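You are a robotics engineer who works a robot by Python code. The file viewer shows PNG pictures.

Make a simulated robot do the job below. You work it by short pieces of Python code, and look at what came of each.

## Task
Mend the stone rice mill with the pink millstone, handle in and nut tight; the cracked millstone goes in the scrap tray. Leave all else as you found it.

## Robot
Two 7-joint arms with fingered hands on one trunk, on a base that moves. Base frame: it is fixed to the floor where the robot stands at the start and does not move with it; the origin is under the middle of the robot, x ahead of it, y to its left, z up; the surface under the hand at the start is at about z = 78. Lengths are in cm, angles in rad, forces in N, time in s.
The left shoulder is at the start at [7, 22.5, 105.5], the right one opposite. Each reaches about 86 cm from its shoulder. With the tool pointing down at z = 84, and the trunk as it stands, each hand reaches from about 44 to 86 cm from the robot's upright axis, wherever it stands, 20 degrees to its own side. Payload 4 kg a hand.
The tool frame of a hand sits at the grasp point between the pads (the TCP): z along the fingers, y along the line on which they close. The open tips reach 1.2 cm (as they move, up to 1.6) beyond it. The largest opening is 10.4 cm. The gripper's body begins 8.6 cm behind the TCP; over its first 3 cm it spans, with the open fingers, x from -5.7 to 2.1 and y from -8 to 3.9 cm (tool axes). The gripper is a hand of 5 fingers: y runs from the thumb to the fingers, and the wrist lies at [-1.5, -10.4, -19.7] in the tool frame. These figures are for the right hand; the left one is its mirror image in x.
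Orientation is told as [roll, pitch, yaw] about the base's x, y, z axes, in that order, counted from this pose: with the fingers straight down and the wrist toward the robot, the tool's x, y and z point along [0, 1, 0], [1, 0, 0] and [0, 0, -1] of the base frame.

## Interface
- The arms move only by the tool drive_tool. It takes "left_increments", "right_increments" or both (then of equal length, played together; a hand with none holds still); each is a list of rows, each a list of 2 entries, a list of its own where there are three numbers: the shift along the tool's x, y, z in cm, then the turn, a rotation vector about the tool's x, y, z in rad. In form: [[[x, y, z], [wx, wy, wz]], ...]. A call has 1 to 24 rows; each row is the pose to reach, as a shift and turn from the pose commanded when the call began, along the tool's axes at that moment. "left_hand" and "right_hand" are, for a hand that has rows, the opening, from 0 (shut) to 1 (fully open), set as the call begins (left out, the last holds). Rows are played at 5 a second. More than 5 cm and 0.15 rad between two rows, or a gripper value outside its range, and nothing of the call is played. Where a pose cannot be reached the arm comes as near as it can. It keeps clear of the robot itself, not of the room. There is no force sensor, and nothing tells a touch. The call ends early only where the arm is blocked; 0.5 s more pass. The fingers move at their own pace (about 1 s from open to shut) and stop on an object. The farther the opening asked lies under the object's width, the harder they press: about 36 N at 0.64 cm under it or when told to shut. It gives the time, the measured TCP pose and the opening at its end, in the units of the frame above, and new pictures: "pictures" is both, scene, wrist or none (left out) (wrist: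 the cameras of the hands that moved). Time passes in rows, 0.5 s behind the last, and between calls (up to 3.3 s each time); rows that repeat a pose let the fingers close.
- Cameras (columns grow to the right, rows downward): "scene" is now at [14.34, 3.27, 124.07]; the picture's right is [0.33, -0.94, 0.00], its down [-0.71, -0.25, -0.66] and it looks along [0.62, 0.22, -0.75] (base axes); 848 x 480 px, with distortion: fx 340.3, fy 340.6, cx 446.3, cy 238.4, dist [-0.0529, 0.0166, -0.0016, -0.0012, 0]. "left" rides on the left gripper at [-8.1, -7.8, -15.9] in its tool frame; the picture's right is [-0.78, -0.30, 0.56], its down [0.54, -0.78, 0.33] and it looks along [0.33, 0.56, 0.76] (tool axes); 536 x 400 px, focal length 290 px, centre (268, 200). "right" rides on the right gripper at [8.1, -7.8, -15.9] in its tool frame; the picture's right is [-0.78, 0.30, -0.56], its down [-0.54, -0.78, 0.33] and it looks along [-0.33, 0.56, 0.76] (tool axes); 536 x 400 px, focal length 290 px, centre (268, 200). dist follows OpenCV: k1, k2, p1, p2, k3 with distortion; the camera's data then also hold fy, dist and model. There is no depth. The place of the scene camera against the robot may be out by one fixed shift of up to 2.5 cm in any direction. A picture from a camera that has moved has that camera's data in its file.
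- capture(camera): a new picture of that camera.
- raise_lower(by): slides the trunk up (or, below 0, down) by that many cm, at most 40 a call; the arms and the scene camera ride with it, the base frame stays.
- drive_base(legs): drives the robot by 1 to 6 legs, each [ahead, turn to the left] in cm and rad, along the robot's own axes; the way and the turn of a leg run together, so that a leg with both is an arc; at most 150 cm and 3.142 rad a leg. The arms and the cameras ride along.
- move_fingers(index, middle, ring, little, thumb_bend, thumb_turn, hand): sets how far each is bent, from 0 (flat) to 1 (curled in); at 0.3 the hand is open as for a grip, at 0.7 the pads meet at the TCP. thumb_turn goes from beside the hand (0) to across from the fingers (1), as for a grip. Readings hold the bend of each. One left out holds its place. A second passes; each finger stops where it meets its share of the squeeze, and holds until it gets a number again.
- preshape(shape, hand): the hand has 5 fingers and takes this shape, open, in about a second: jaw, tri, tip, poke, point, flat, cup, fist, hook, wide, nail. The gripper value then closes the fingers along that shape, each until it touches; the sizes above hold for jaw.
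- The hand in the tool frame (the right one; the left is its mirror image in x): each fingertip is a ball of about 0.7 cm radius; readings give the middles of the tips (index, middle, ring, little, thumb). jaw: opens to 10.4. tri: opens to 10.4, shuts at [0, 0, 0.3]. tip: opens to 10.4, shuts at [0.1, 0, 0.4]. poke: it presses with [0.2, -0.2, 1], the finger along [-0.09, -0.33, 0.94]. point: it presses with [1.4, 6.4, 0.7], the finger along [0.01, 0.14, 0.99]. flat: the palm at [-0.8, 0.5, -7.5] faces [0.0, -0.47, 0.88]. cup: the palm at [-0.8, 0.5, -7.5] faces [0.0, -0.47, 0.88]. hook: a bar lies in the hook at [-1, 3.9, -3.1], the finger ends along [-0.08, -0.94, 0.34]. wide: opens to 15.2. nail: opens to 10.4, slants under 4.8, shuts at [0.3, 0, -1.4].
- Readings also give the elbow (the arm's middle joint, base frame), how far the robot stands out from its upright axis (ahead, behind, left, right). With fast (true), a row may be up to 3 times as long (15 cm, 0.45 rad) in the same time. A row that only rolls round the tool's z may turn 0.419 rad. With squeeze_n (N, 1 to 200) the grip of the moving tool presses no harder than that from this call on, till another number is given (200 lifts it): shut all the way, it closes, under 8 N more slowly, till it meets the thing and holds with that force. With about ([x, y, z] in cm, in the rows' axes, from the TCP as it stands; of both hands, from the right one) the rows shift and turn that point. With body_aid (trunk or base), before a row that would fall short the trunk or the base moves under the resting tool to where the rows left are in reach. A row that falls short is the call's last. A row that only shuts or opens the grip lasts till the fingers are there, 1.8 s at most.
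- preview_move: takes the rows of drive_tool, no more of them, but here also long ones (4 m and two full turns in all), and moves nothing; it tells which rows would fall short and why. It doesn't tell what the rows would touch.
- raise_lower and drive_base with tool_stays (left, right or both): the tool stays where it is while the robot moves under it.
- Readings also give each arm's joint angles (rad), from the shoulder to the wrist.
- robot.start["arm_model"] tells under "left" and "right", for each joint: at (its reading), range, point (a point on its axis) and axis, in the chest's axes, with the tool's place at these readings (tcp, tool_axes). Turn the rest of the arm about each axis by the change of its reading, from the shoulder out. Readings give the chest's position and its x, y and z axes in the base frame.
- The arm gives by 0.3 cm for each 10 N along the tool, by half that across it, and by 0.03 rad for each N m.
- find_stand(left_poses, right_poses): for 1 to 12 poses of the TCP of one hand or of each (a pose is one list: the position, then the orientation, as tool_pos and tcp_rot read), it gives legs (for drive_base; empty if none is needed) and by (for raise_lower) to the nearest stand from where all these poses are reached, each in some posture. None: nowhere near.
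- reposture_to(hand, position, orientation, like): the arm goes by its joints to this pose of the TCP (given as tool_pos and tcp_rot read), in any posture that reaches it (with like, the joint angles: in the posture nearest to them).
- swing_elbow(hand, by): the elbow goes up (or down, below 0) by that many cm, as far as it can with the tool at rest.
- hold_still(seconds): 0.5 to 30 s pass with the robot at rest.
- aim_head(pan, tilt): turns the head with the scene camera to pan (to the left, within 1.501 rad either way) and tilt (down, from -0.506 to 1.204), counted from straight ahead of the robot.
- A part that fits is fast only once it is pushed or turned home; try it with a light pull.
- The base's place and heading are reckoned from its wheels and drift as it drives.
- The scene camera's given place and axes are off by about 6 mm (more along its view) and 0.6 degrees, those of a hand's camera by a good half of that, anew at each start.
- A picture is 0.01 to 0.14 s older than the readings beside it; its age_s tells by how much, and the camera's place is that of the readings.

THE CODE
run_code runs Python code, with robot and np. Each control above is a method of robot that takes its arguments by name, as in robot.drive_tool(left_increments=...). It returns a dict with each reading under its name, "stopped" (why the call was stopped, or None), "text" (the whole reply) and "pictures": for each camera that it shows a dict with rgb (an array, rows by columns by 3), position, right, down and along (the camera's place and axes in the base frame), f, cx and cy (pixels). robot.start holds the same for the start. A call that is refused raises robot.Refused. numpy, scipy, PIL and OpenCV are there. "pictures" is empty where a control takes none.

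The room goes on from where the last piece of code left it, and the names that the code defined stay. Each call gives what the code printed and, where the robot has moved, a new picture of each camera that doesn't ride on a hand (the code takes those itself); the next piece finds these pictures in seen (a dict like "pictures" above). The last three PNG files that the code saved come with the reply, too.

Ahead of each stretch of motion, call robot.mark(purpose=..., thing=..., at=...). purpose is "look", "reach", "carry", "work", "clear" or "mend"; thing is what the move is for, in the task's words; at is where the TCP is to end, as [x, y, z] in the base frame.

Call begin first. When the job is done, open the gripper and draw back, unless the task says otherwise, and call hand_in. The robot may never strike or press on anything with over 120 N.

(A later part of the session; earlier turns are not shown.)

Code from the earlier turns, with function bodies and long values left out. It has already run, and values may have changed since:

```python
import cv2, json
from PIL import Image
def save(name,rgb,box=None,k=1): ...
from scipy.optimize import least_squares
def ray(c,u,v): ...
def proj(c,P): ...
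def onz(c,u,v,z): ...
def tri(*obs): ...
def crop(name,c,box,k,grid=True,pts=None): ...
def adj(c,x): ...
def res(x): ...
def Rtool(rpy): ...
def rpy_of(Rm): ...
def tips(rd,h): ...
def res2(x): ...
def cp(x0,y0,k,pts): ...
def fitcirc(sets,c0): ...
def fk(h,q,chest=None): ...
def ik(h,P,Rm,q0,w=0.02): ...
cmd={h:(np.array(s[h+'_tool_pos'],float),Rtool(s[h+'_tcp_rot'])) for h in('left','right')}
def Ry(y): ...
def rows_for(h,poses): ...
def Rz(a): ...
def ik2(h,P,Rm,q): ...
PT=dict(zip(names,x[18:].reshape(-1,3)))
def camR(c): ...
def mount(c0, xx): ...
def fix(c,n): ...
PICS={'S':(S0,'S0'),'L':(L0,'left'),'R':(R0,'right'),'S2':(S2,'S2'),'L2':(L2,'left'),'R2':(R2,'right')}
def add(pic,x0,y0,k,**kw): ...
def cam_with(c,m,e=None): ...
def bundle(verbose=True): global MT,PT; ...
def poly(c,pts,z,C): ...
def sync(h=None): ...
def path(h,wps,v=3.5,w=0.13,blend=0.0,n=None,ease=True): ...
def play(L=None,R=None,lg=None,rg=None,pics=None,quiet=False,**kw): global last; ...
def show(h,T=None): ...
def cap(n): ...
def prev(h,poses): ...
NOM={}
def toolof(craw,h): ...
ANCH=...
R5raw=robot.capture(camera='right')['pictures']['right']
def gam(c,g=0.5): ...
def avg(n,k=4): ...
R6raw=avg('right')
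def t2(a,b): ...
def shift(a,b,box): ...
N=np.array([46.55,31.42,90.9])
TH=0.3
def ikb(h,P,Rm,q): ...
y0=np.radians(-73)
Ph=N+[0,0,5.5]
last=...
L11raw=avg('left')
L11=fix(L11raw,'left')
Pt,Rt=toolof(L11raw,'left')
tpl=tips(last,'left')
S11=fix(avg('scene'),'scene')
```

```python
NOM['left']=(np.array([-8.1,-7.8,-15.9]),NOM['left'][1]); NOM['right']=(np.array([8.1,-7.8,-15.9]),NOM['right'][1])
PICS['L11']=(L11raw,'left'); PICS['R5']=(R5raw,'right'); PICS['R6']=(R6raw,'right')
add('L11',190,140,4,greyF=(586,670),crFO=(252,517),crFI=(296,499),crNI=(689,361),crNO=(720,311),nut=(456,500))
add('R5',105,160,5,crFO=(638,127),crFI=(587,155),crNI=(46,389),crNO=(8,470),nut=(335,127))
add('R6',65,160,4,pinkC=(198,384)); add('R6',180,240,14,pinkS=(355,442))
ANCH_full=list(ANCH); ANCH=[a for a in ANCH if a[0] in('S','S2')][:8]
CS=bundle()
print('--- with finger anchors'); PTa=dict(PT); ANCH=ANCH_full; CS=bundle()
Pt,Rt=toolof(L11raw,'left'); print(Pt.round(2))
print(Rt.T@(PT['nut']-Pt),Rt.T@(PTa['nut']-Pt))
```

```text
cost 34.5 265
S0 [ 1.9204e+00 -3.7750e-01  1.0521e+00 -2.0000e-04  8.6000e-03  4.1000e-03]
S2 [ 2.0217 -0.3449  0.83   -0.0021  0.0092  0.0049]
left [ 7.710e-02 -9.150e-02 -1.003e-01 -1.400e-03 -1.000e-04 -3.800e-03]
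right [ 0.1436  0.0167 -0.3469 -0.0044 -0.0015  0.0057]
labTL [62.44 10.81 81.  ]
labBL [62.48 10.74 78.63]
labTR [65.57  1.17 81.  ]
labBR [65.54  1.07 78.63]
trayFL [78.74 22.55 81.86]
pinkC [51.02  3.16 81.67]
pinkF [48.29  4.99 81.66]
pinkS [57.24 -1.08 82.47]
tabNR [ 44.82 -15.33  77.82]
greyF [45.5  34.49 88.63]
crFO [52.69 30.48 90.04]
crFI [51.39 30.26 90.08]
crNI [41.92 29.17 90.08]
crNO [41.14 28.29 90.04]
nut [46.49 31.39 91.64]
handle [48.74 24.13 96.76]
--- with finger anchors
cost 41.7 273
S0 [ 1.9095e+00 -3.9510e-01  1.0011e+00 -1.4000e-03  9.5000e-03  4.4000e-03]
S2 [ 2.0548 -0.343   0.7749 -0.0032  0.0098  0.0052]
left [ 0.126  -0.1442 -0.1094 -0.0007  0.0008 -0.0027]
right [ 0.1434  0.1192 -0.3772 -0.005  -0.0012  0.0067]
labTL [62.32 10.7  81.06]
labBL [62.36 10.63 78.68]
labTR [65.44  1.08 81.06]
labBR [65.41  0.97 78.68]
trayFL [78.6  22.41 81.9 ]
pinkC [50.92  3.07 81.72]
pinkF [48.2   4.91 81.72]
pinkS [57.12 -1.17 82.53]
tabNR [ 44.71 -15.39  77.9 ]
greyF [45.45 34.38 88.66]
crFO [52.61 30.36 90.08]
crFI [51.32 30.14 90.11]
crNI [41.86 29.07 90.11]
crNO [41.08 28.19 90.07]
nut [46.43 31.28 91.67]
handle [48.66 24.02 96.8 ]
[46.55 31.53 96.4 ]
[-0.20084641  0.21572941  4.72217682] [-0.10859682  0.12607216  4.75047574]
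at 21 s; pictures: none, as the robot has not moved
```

```python
N=np.array([46.46,31.25,91.15])
play(L=path('left',[(N,Ry(y0))],v=1.6),lg=0.52)
play(L=[cmd['left']],lg=0.0)
La=fix(avg('left',2),'left')
robot.mark(purpose='work',thing='nut',at=N.tolist())
play(L=path('left',[(N,Ry(y0+np.radians(36)))],w=.14,ease=False))
Lb=fix(avg('left',2),'left')
crop('l0.png',gam(La,.8),(190,140,430,340),4,pts=proj(La,np.array(list(PT.values()))))
crop('l.png',gam(Lb,.8),(190,140,430,340),4,pts=proj(Lb,np.array(list(PT.values()))))
Sb=fix(avg('scene',2),'scene'); crop('a.png',gam(Sb,.8),(360,120,520,305),5,pts=proj(Sb,np.array(list(PT.values()))))
```

```text
left t 22.3 pos [46.55, 31.23, 91.17] err [ 0.09 -0.02  0.02] rot [0.002, -0.002, -1.271] rerr [-0.001 -0.002  0.003] w 5.04 q [ 1.71  0.82 -1.62  1.54  2.17 -1.22 -0.93]
   tips [[-0.8, 3.25, 0.38], [0.95, 3.31, 0.38], [2.53, -0.76, -5.68], [3.61, -0.79, -6.15], [0.06, -3.31, 0.32]] bend [0.5, 0.5, 0.95, 0.96, 0.5, 1.0]
left t 23.8 pos [46.57, 31.24, 91.18] err [ 0.11 -0.01  0.03] rot [0.002, -0.002, -1.271] rerr [-0.001 -0.002  0.003] w 2.78 q [ 1.72  0.82 -1.62  1.54  2.17 -1.22 -0.93]
   tips [[-0.82, 1.89, 0.4], [0.84, 1.93, 0.3], [2.43, -0.72, -5.65], [3.71, -0.72, -6.34], [0.03, -2.14, 0.22]] bend [0.61, 0.62, 0.96, 0.97, 0.58, 1.0]
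left t 25.3 pos [46.46, 31.21, 91.15] err [ 0.   -0.04  0.  ] rot [0.003, -0.005, -0.654] rerr [-0.001 -0.006 -0.008] w 1.92 q [ 1.85  0.94 -1.77  1.83  1.8  -0.91 -0.1 ]
   tips [[-1.24, 1.55, 0.33], [1.07, 1.89, 0.36], [2.53, -0.4, -6.41], [3.71, -0.68, -6.91], [0.66, -2.08, 0.15]] bend [0.63, 0.62, 1.0, 1.0, 0.58, 1.0]
at 25 s; pictures: scene, l0.png, l.png, a.png
```

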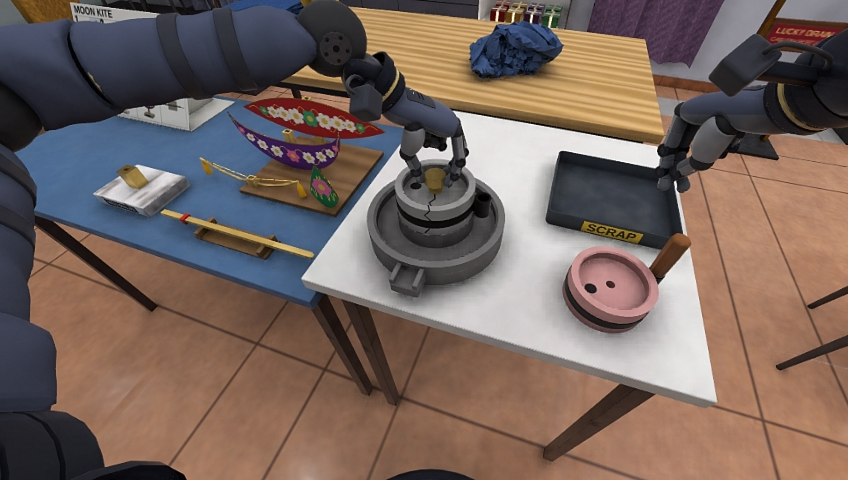

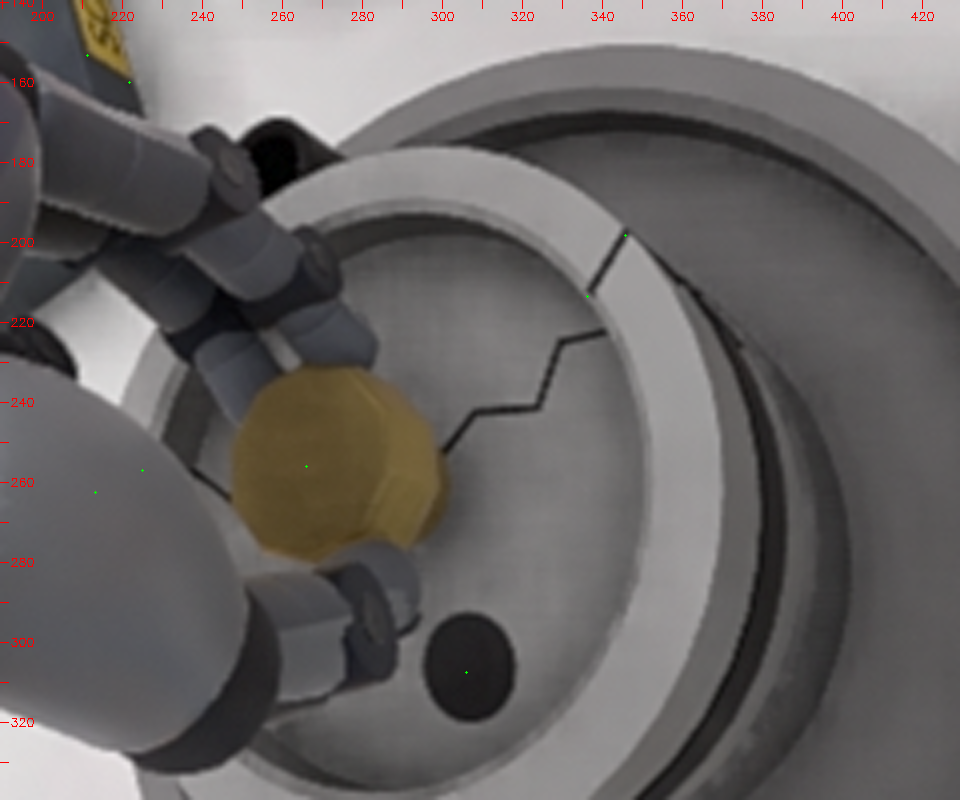

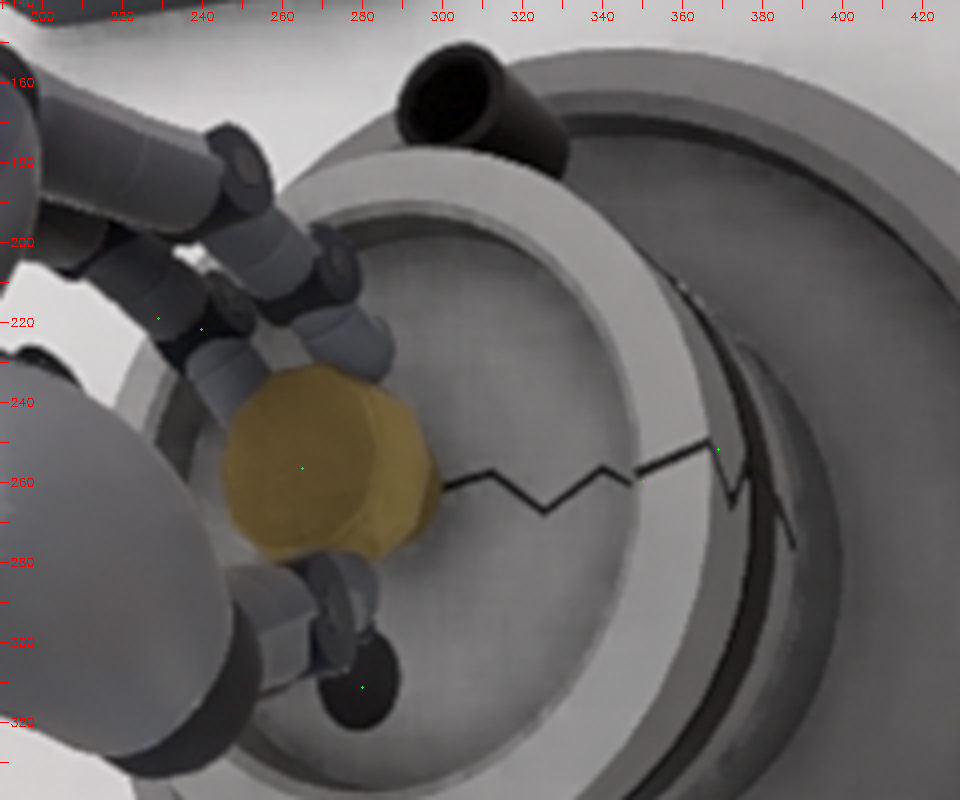

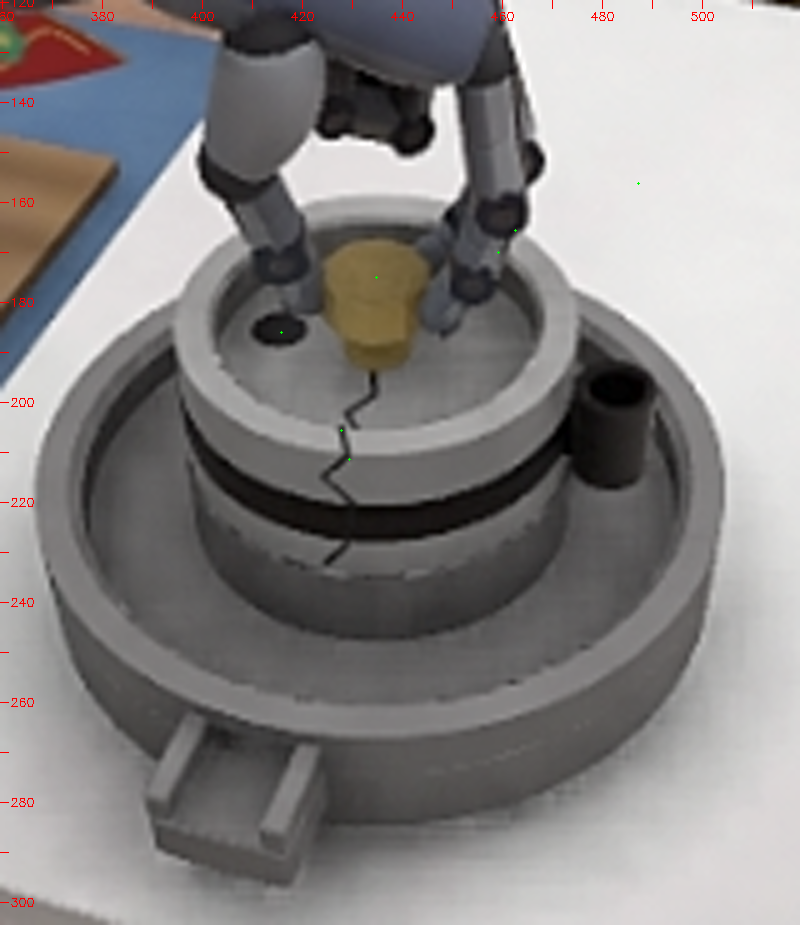

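```python
def top_view(c,C,z,half=3.0,k=130,g=.8):
    n=int(2*half*k); gx=(np.arange(n)-n/2)/k
    X,Y=np.meshgrid(gx,gx); P=np.stack([C[0]+X.ravel(),C[1]-Y.ravel(),np.full(n*n,z)],1)
    uv=proj(c,P).astype(np.float32).reshape(n,n,2)
    return cv2.remap(np.asarray(gam(c,g)['rgb']),uv[...,0],uv[...,1],cv2.INTER_CUBIC)
def stretch(a):
    a=a.astype(float); m=a[a.shape[0]//3:2*a.shape[0]//3,a.shape[1]//3:2*a.shape[1]//3].mean((0,1)); return np.clip((a-m)*3+128,0,255).astype(np.uint8)
Lb=fix(avg('left',8),'left')
ims=[top_view(c,PT['nut'],91.65,2.4,105) for c in(L11,La,Lb)]
Image.fromarray(np.vstack([np.hstack(ims),np.hstack([stretch(i) for i in ims])])).save('a.png')
```

```text
at 25 s; pictures: a.png
```

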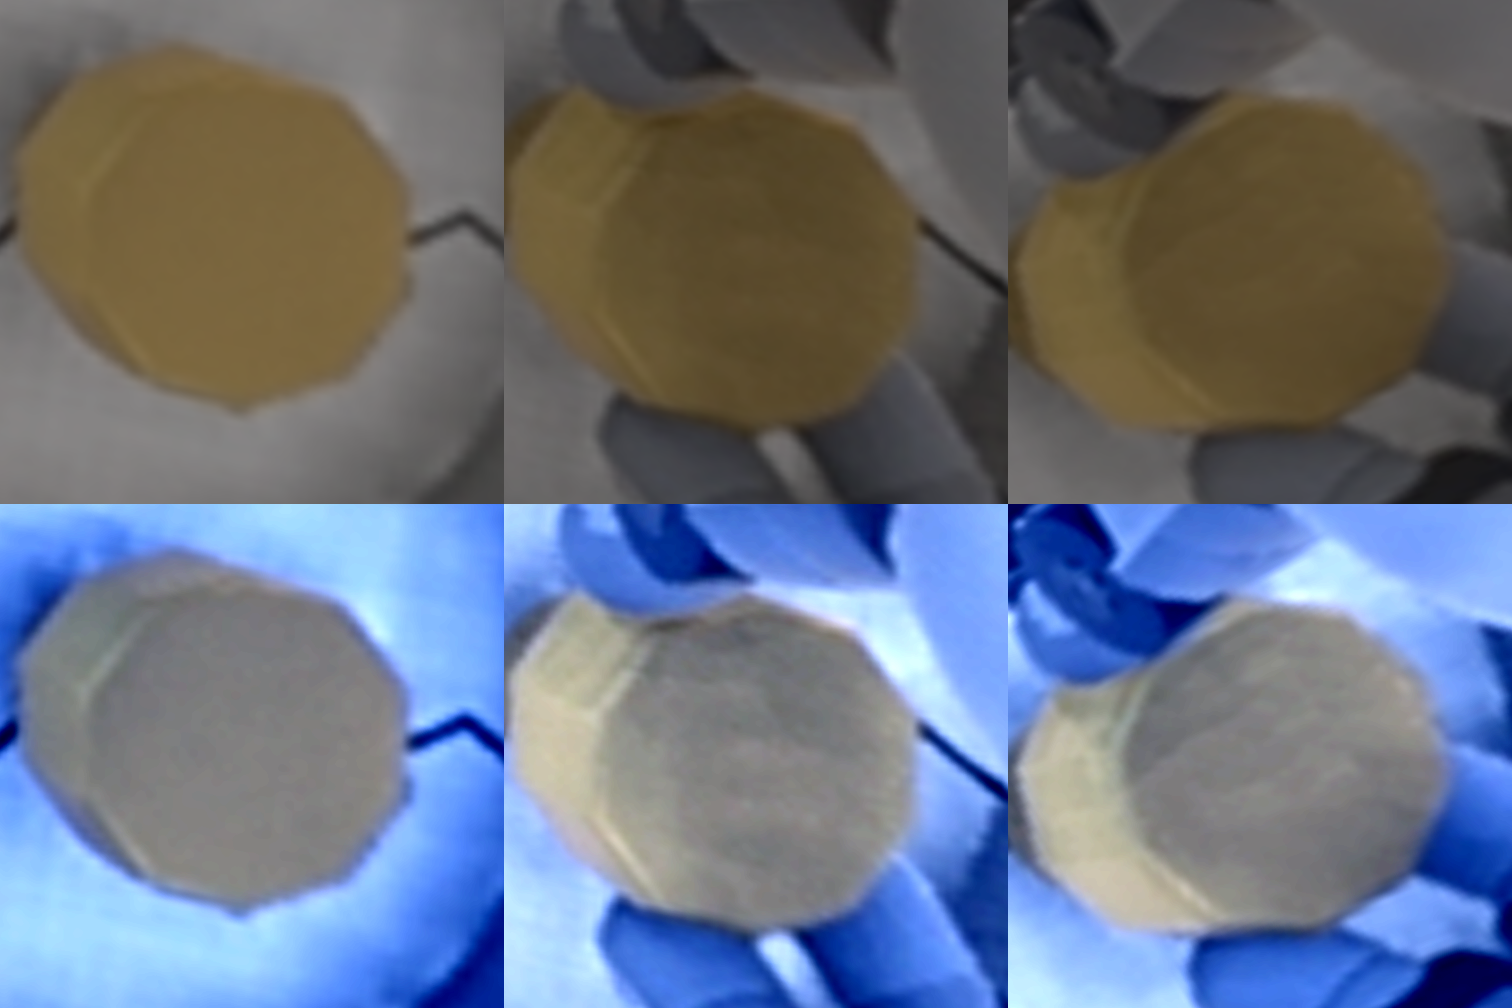

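```python
play(L=path('left',[(N,Ry(y0+np.pi))],w=.22,ease=False))
Lc=fix(avg('left',6),'left')
crop('l.png',gam(Lc,.8),(190,140,430,340),4,pts=proj(Lc,np.array(list(PT.values()))))
Sc=fix(avg('scene',4),'scene'); crop('a.png',gam(Sc,.8),(360,120,520,305),5,pts=proj(Sc,np.array(list(PT.values()))))
im=top_view(Lc,PT['nut'],91.75,2.4,105); Image.fromarray(np.hstack([im,stretch(im)])).save('b.png')
```

```text
left t 28.2 pos [46.35, 31.09, 91.08] err [-0.11 -0.16 -0.07] rot [-0.004, -0.003, 1.874] rerr [ 0.004 -0.003  0.006] w 2.02 q [ 2.06  0.3  -2.09  1.56  1.75 -1.82  2.64]
   tips [[-0.75, 2.11, 0.39], [1.61, 1.39, 0.24], [2.53, -0.4, -6.41], [3.71, -0.68, -6.91], [0.3, -1.85, 0.2]] bend [0.59, 0.66, 1.0, 1.0, 0.59, 1.0]
at 28 s; pictures: scene, l.png, a.png, b.png
```

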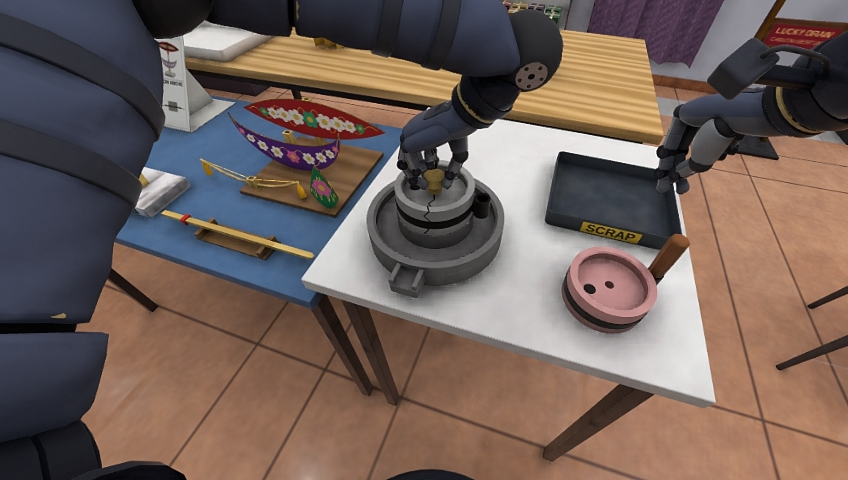

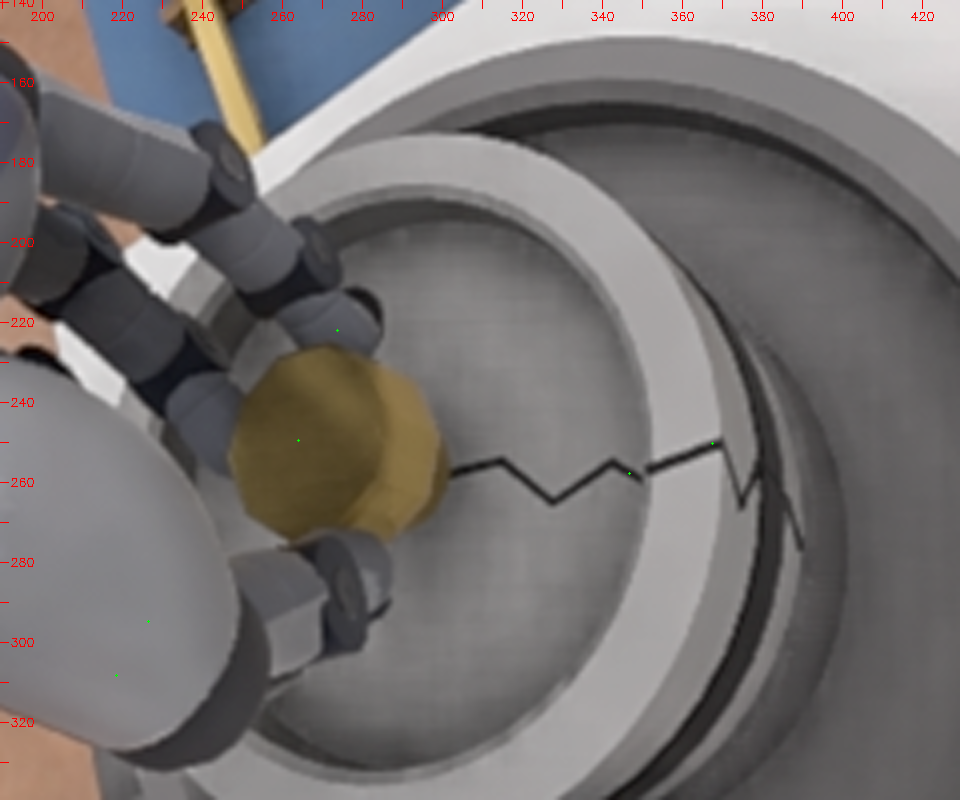

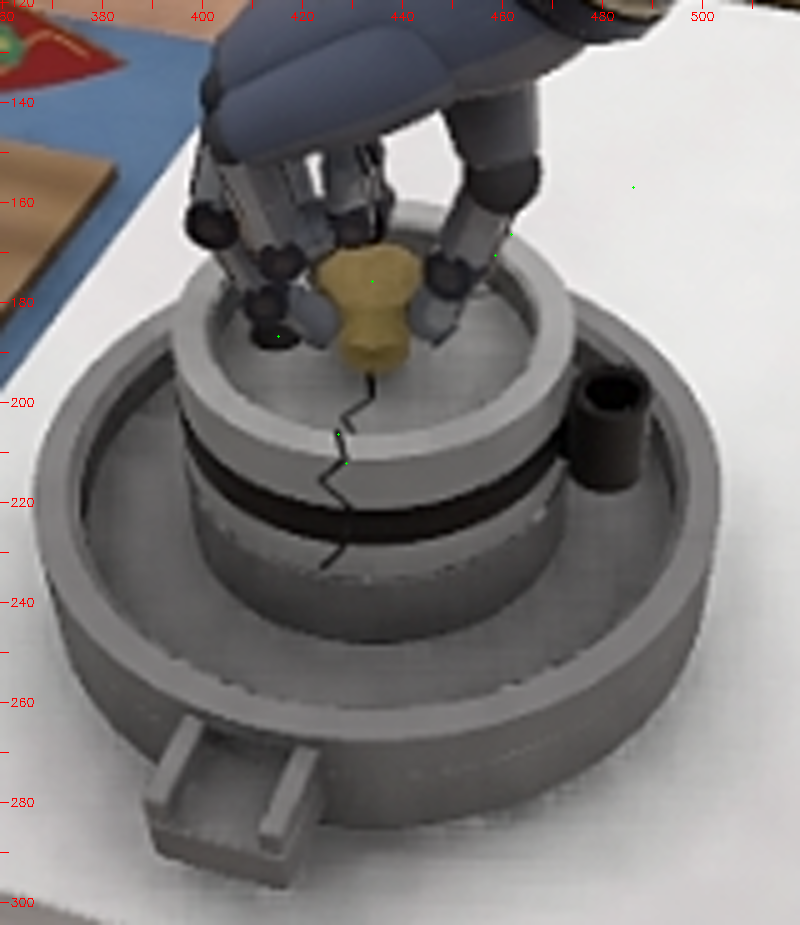

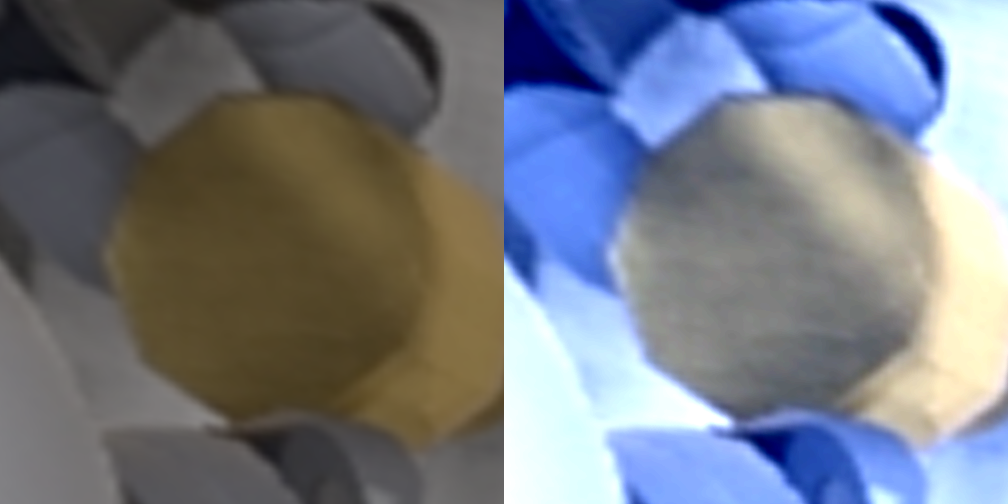

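```python
play(L=path('left',[(N+[0,0,.4],Ry(y0+np.pi))],v=.5,ease=False),squeeze_n=22)
Ld=fix(avg('left',6),'left')
crop('l.png',gam(Ld,.8),(190,140,430,340),4,pts=proj(Ld,np.array(list(PT.values()))))
Sd=fix(avg('scene',4),'scene'); crop('a.png',gam(Sd,.8),(360,120,520,305),5,pts=proj(Sd,np.array(list(PT.values()))))
```

```text
left t 28.9 pos [45.96, 31.27, 91.24] err [-0.5   0.02 -0.31] rot [0.007, -0.004, 1.873] rerr [0.002 0.008 0.006] w 2.02 q [ 2.06  0.3  -2.09  1.56  1.76 -1.83  2.64]
   tips [[-0.59, 1.9, 0.42], [0.82, 1.51, 0.32], [2.53, -0.4, -6.41], [3.71, -0.68, -6.91], [0.61, -1.85, 0.2]] bend [0.61, 0.64, 1.0, 1.0, 0.59, 1.0]
at 29 s; pictures: scene, l.png, a.png
```

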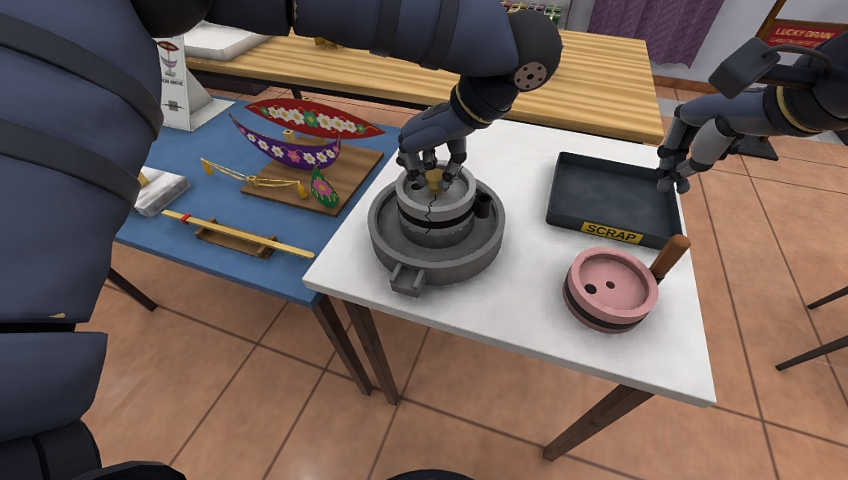

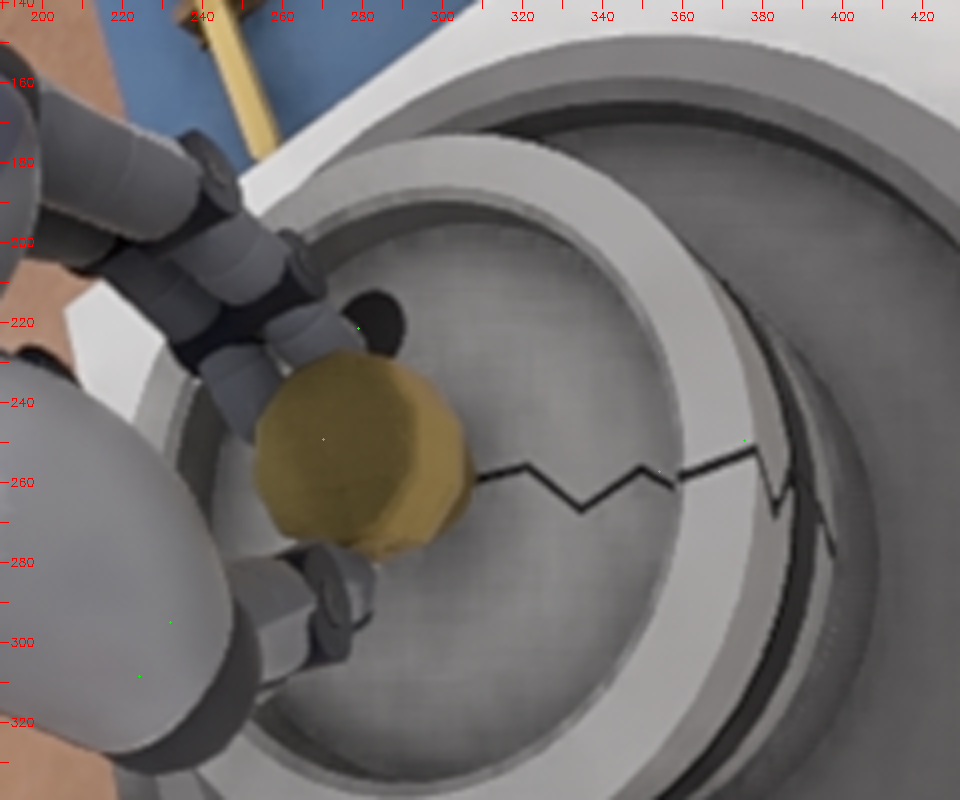

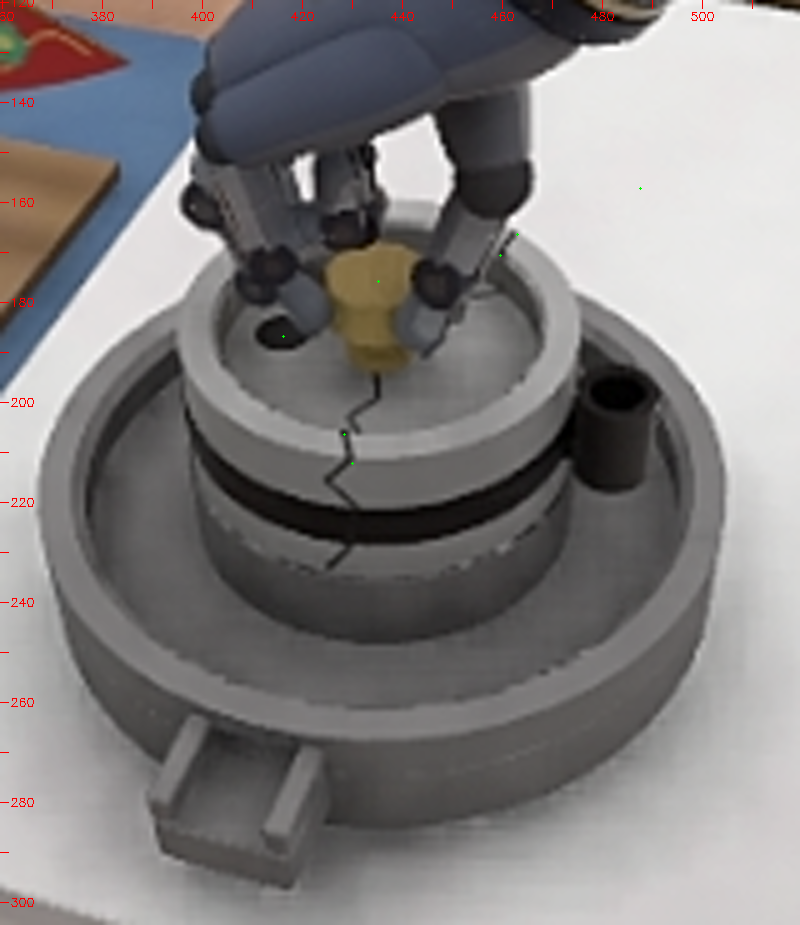

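```python
def nut_angle(c,z,C=None,dbg=None):
    C=PT['nut'] if C is None else C
    k=100;half=2.6; im=top_view(c,C,z,half,k,1.0).astype(float)
    yel=(im[...,0]-im[...,2])/(im.sum(2)+30)
    m=(yel>0.12).astype(np.uint8); n,lab,st,_=cv2.connectedComponentsWithStats(m); m=(lab==1+np.argmax(st[1:,4])).astype(np.uint8)
    ct=max(cv2.findContours(m,cv2.RETR_EXTERNAL,cv2.CHAIN_APPROX_NONE)[0],key=len)[:,0].astype(float)
    Q=np.stack([(ct[:,0]-half*k)/k,-(ct[:,1]-half*k)/k],1)
    dv=np.array(c['position'][:2])-C[:2]; dv/=np.linalg.norm(dv)
    Q=Q[(Q@dv)<0.35]
    def f(p):
        d=Q-p[:2]; a=np.arctan2(d[:,1],d[:,0])-p[2]; a=(a+np.pi/10)%(np.pi/5)-np.pi/10
        return np.hypot(*d.T)*np.cos(a)-p[3]
    b=min((least_squares(f,[0,0,a,1.58],loss='cauchy',f_scale=.03) for a in np.radians([0,9,18,27])),key=lambda s_:s_.cost)
    return (C[:2]+b.x[:2]).round(2),round(float(np.degrees(b.x[2])%36),1),round(b.x[3],2),round(b.cost,3)
for c in(L11,La,Lb,Lc,Ld): print(nut_angle(c,91.7))
ims=[top_view(c,PT['nut'],91.75,2.4,105) for c in(Lc,Ld)]
Image.fromarray(np.vstack([np.hstack(ims),np.hstack([stretch(i) for i in ims])])).save('a.png')
```

```text
(array([46.32, 31.42]), 0.1, np.float64(1.54), np.float64(0.039))
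(array([46.33, 31.18]), 35.7, np.float64(1.56), np.float64(0.083))
(array([46.55, 31.17]), 13.8, np.float64(1.56), np.float64(0.068))
(array([46.67, 31.25]), 19.4, np.float64(1.54), np.float64(0.023))
(array([46.64, 31.12]), 29.6, np.float64(1.54), np.float64(0.056))
at 29 s; pictures: a.png
```

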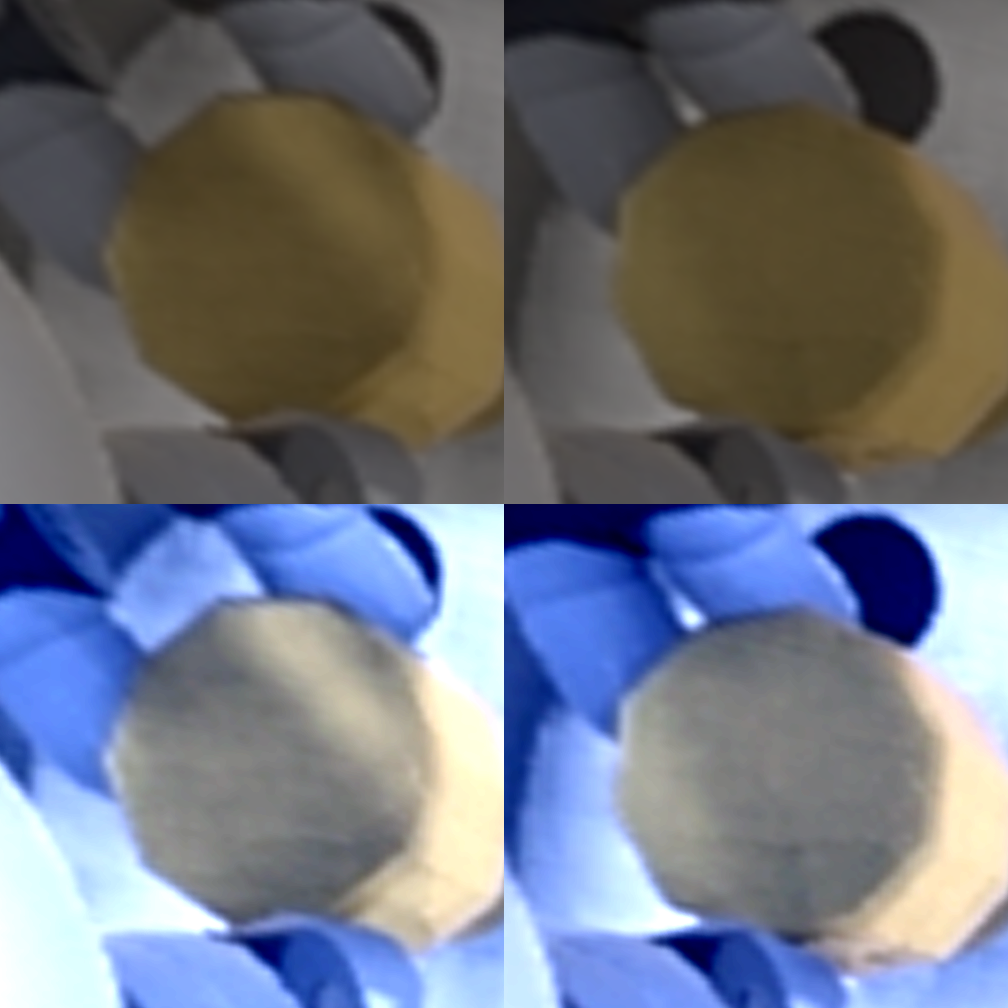

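```python
def roll(h,P,ya,yb,w):
    n=int(np.ceil(abs(yb-ya)/w+1)); vel=np.ones(n); vel[0]=.55; vel[-1]=.45
    return [(np.array(P,float),Ry(ya+(yb-ya)*u)) for u in np.cumsum(vel)/vel.sum()]
def yaw_of(h): return rpy_of(cmd[h][1])[2]
robot.mark(purpose='work',thing='nut',at=[46.46,31.25,91.3])
Nn=np.array([46.46,31.25,91.3]); ya=np.radians(-78.4); yb=yaw_of('left')
play(L=[(Nn,Ry(yb))]+roll('left',Nn,yb,ya,.36),lg=0.55)
Le=fix(avg('left',3),'left'); print(nut_angle(Le,91.75))
play(L=[cmd['left']],lg=0.0,squeeze_n=14)
Lf=fix(avg('left',3),'left'); print(nut_angle(Lf,91.75))
play(L=roll('left',Nn,ya,ya+np.pi,.28))
Lg=fix(avg('left',4),'left'); print(nut_angle(Lg,91.75))
crop('l0.png',gam(Lf,.8),(190,140,430,340),4,pts=proj(Lf,np.array(list(PT.values()))))
crop('l.png',gam(Lg,.8),(190,140,430,340),4,pts=proj(Lg,np.array(list(PT.values()))))
Sg=fix(avg('scene',4),'scene'); crop('a.png',gam(Sg,.8),(390,140,490,240),8,pts=proj(Sg,np.array(list(PT.values()))))
```

```text
left t 31.7 pos [46.38, 31.27, 91.34] err [-0.08  0.02  0.04] rot [-0.001, -0.004, -1.373] rerr [-0.004  0.    -0.005] w 5.79 q [ 1.68  0.8  -1.58  1.5   2.19 -1.29 -1.03]
   tips [[-0.89, 3.56, 0.42], [0.8, 3.64, 0.39], [2.52, -0.7, -5.52], [3.73, -0.72, -6.19], [-0.06, -3.62, 0.41]] bend [0.48, 0.48, 0.95, 0.96, 0.47, 1.0]
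(array([46.27, 31.32]), 23.8, np.float64(1.53), np.float64(0.035))
left t 33.6 pos [46.46, 31.23, 91.24] err [ 0.   -0.02 -0.06] rot [0.001, 0.001, -1.372] rerr [ 0.001 -0.001 -0.004] w 2.52 q [ 1.68  0.8  -1.58  1.5   2.18 -1.29 -1.02]
   tips [[-0.87, 1.82, 0.39], [0.91, 1.93, 0.45], [2.55, -0.66, -6.03], [3.55, -0.81, -6.55], [-0.01, -2.23, 0.29]] bend [0.61, 0.61, 0.98, 0.99, 0.59, 1.0]
(array([46.39, 31.31]), 23.8, np.float64(1.55), np.float64(0.053))
left t 36.6 pos [46.48, 31.4, 91.3] err [0.02 0.15 0.  ] rot [-0.002, -0.006, 1.775] rerr [ 0.006 -0.001  0.002] w 2.52 q [ 2.06  0.32 -2.08  1.6   1.7  -1.8   2.57]
   tips [[-0.87, 1.82, 0.39], [0.77, 1.9, 0.41], [2.47, -0.41, -6.59], [3.7, -0.63, -7.11], [-0.08, -2.21, 0.3]] bend [0.61, 0.61, 1.0, 1.0, 0.59, 1.0]
(array([46.52, 31.34]), 23.3, np.float64(1.54), np.float64(0.056))
at 37 s; pictures: scene, l0.png, l.png, a.png
```

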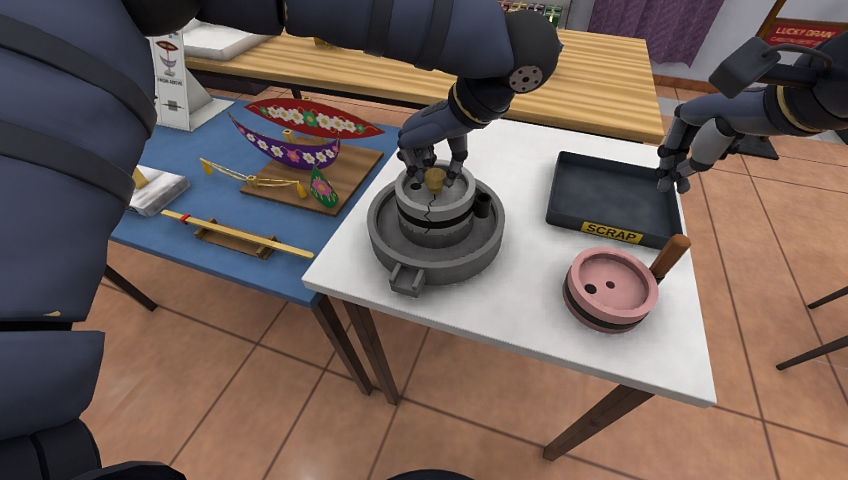

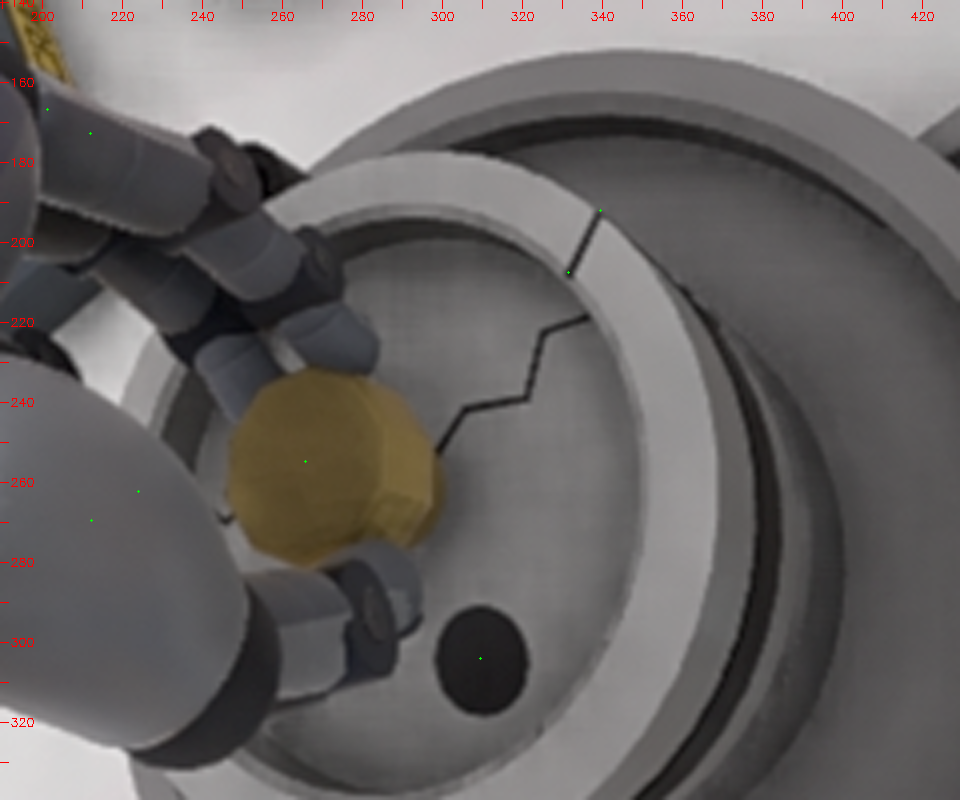

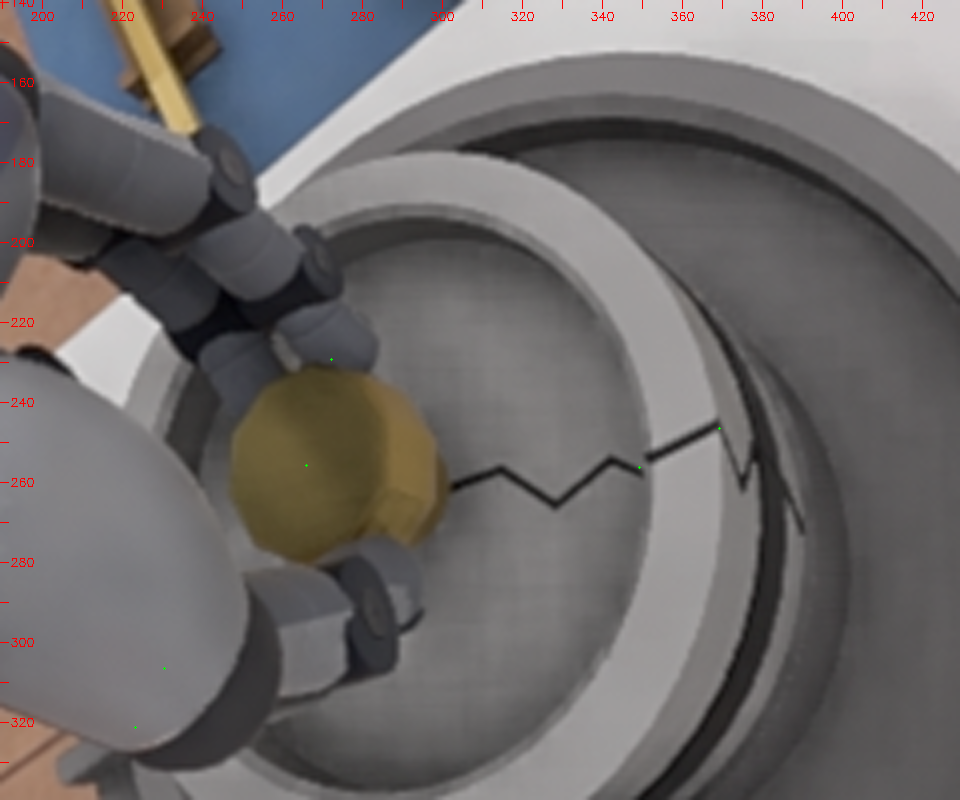

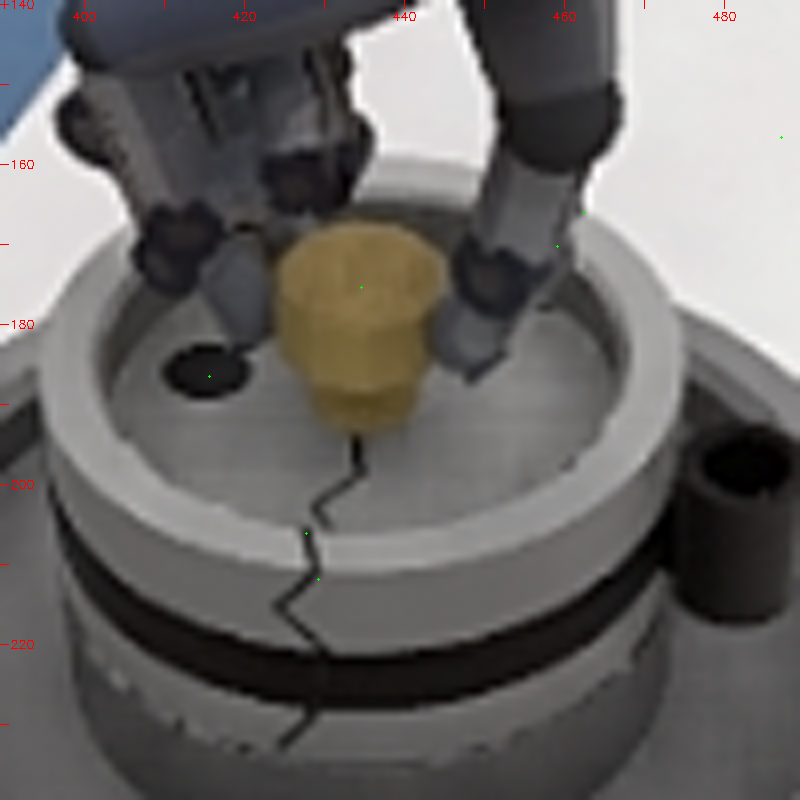

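```python
play(L=path('left',[(Nn+[0,0,.3],cmd['left'][1])],v=.5,ease=False))
Lh=fix(avg('left',4),'left'); print(nut_angle(Lh,91.75))
crop('l.png',gam(Lh,.8),(190,140,430,340),4,pts=proj(Lh,np.array(list(PT.values()))))
Sh=fix(avg('scene',4),'scene'); crop('a.png',gam(Sh,.8),(390,140,490,240),8,pts=proj(Sh,np.array(list(PT.values()))))
print(shift(Sg,Sh,(426,164,443,178)),shift(Sg,Sh,(408,180,422,192)))
```

```text
left t 37.1 pos [46.52, 31.39, 91.43] err [ 0.06  0.14 -0.17] rot [0.0, 0.0, 1.771] rerr [ 0.     0.    -0.002] w 2.51 q [ 2.07  0.32 -2.08  1.6   1.7  -1.8   2.56]
   tips [[-0.87, 1.82, 0.39], [0.77, 1.9, 0.41], [2.47, -0.41, -6.59], [3.7, -0.63, -7.11], [-0.08, -2.21, 0.3]] bend [0.61, 0.61, 1.0, 1.0, 0.59, 1.0]
(array([46.48, 31.35]), 24.0, np.float64(1.54), np.float64(0.068))
[-0.25 -0.12] [-0.13  0.02]
at 37 s; pictures: scene, l.png, a.png
```

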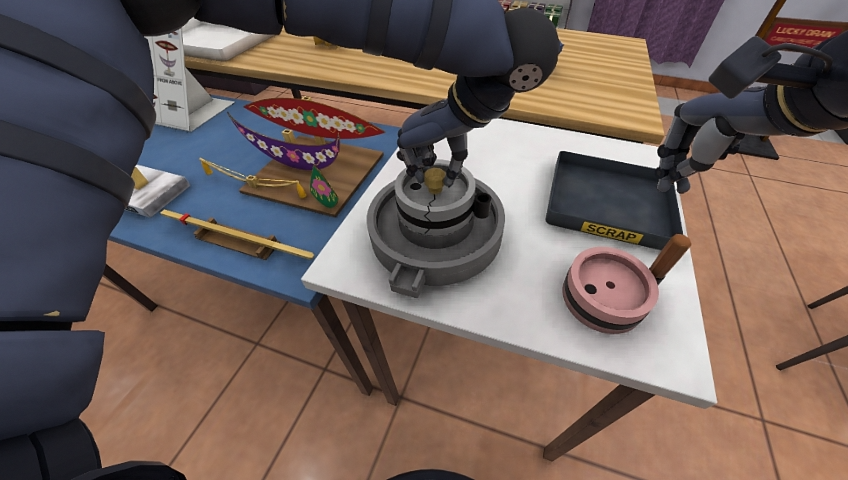

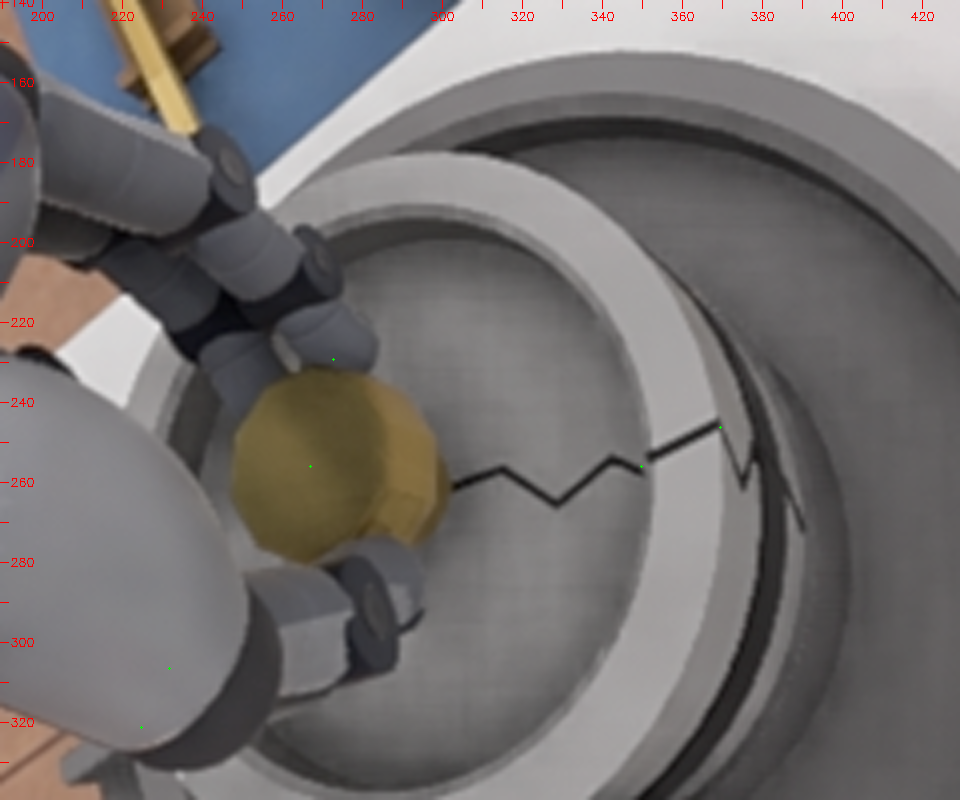

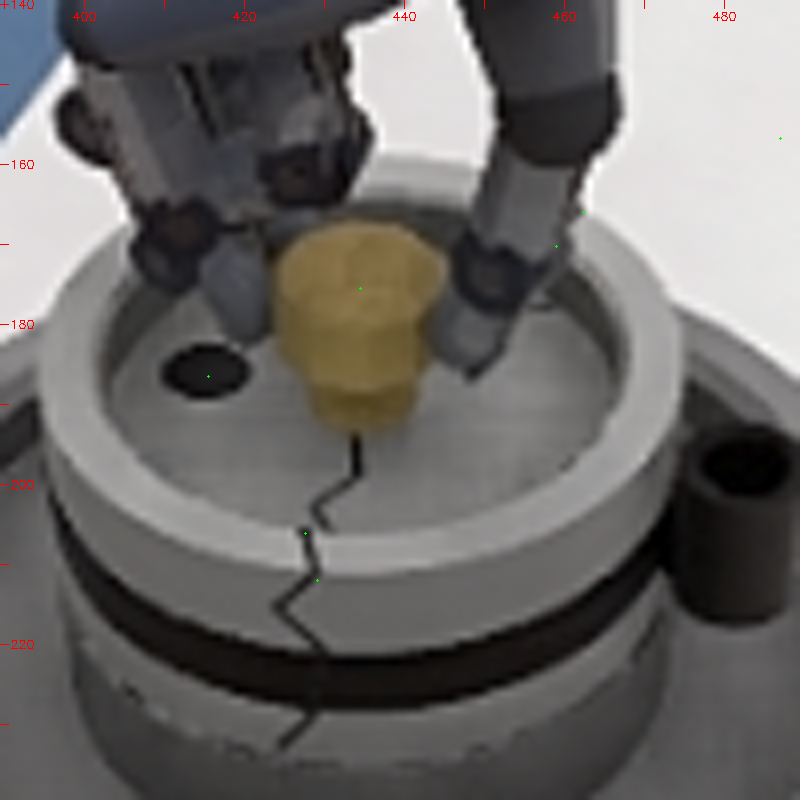

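```python
def unscrew(ya,z=91.3,lift=.35):
    Nn=np.array([46.46,31.25,z]); yb=yaw_of('left')
    play(L=[(Nn,Ry(yb))]+roll('left',Nn,yb,ya,.38),lg=0.5,quiet=True)
    play(L=[cmd['left']],lg=0.0,quiet=True)
    play(L=roll('left',Nn,ya,ya+np.pi,.30)+[(Nn+[0,0,lift],Ry(ya+np.pi))])
    Lg=fix(avg('left',4),'left'); print(nut_angle(Lg,91.75))
    crop('l.png',gam(Lg,.8),(190,140,430,340),4,pts=proj(Lg,np.array(list(PT.values()))))
    Sx=fix(avg('scene',4),'scene'); crop('a.png',gam(Sx,.8),(390,140,490,240),8,pts=proj(Sx,np.array(list(PT.values()))))
    print('nut shift px',shift(Sg,Sx,(426,164,443,178))-shift(Sg,Sx,(408,180,422,192)))
    return Lg,Sx
Li,Si=unscrew(np.radians(-84))
```

```text
left t 44.8 pos [46.58, 31.26, 91.38] err [ 0.12  0.01 -0.27] rot [0.002, -0.001, 1.678] rerr [0.001 0.002 0.002] w 2.47 q [ 2.08  0.34 -2.07  1.64  1.66 -1.78  2.5 ]
   tips [[-0.99, 1.86, 0.38], [0.77, 1.87, 0.39], [2.49, -0.45, -6.48], [3.74, -0.51, -7.02], [-0.07, -2.22, 0.33]] bend [0.61, 0.61, 1.0, 1.0, 0.59, 1.0]
(array([46.77, 31.25]), 23.6, np.float64(1.51), np.float64(0.045))
nut shift px [-0.26       -0.29000002]
at 45 s; pictures: scene, l.png, a.png
```

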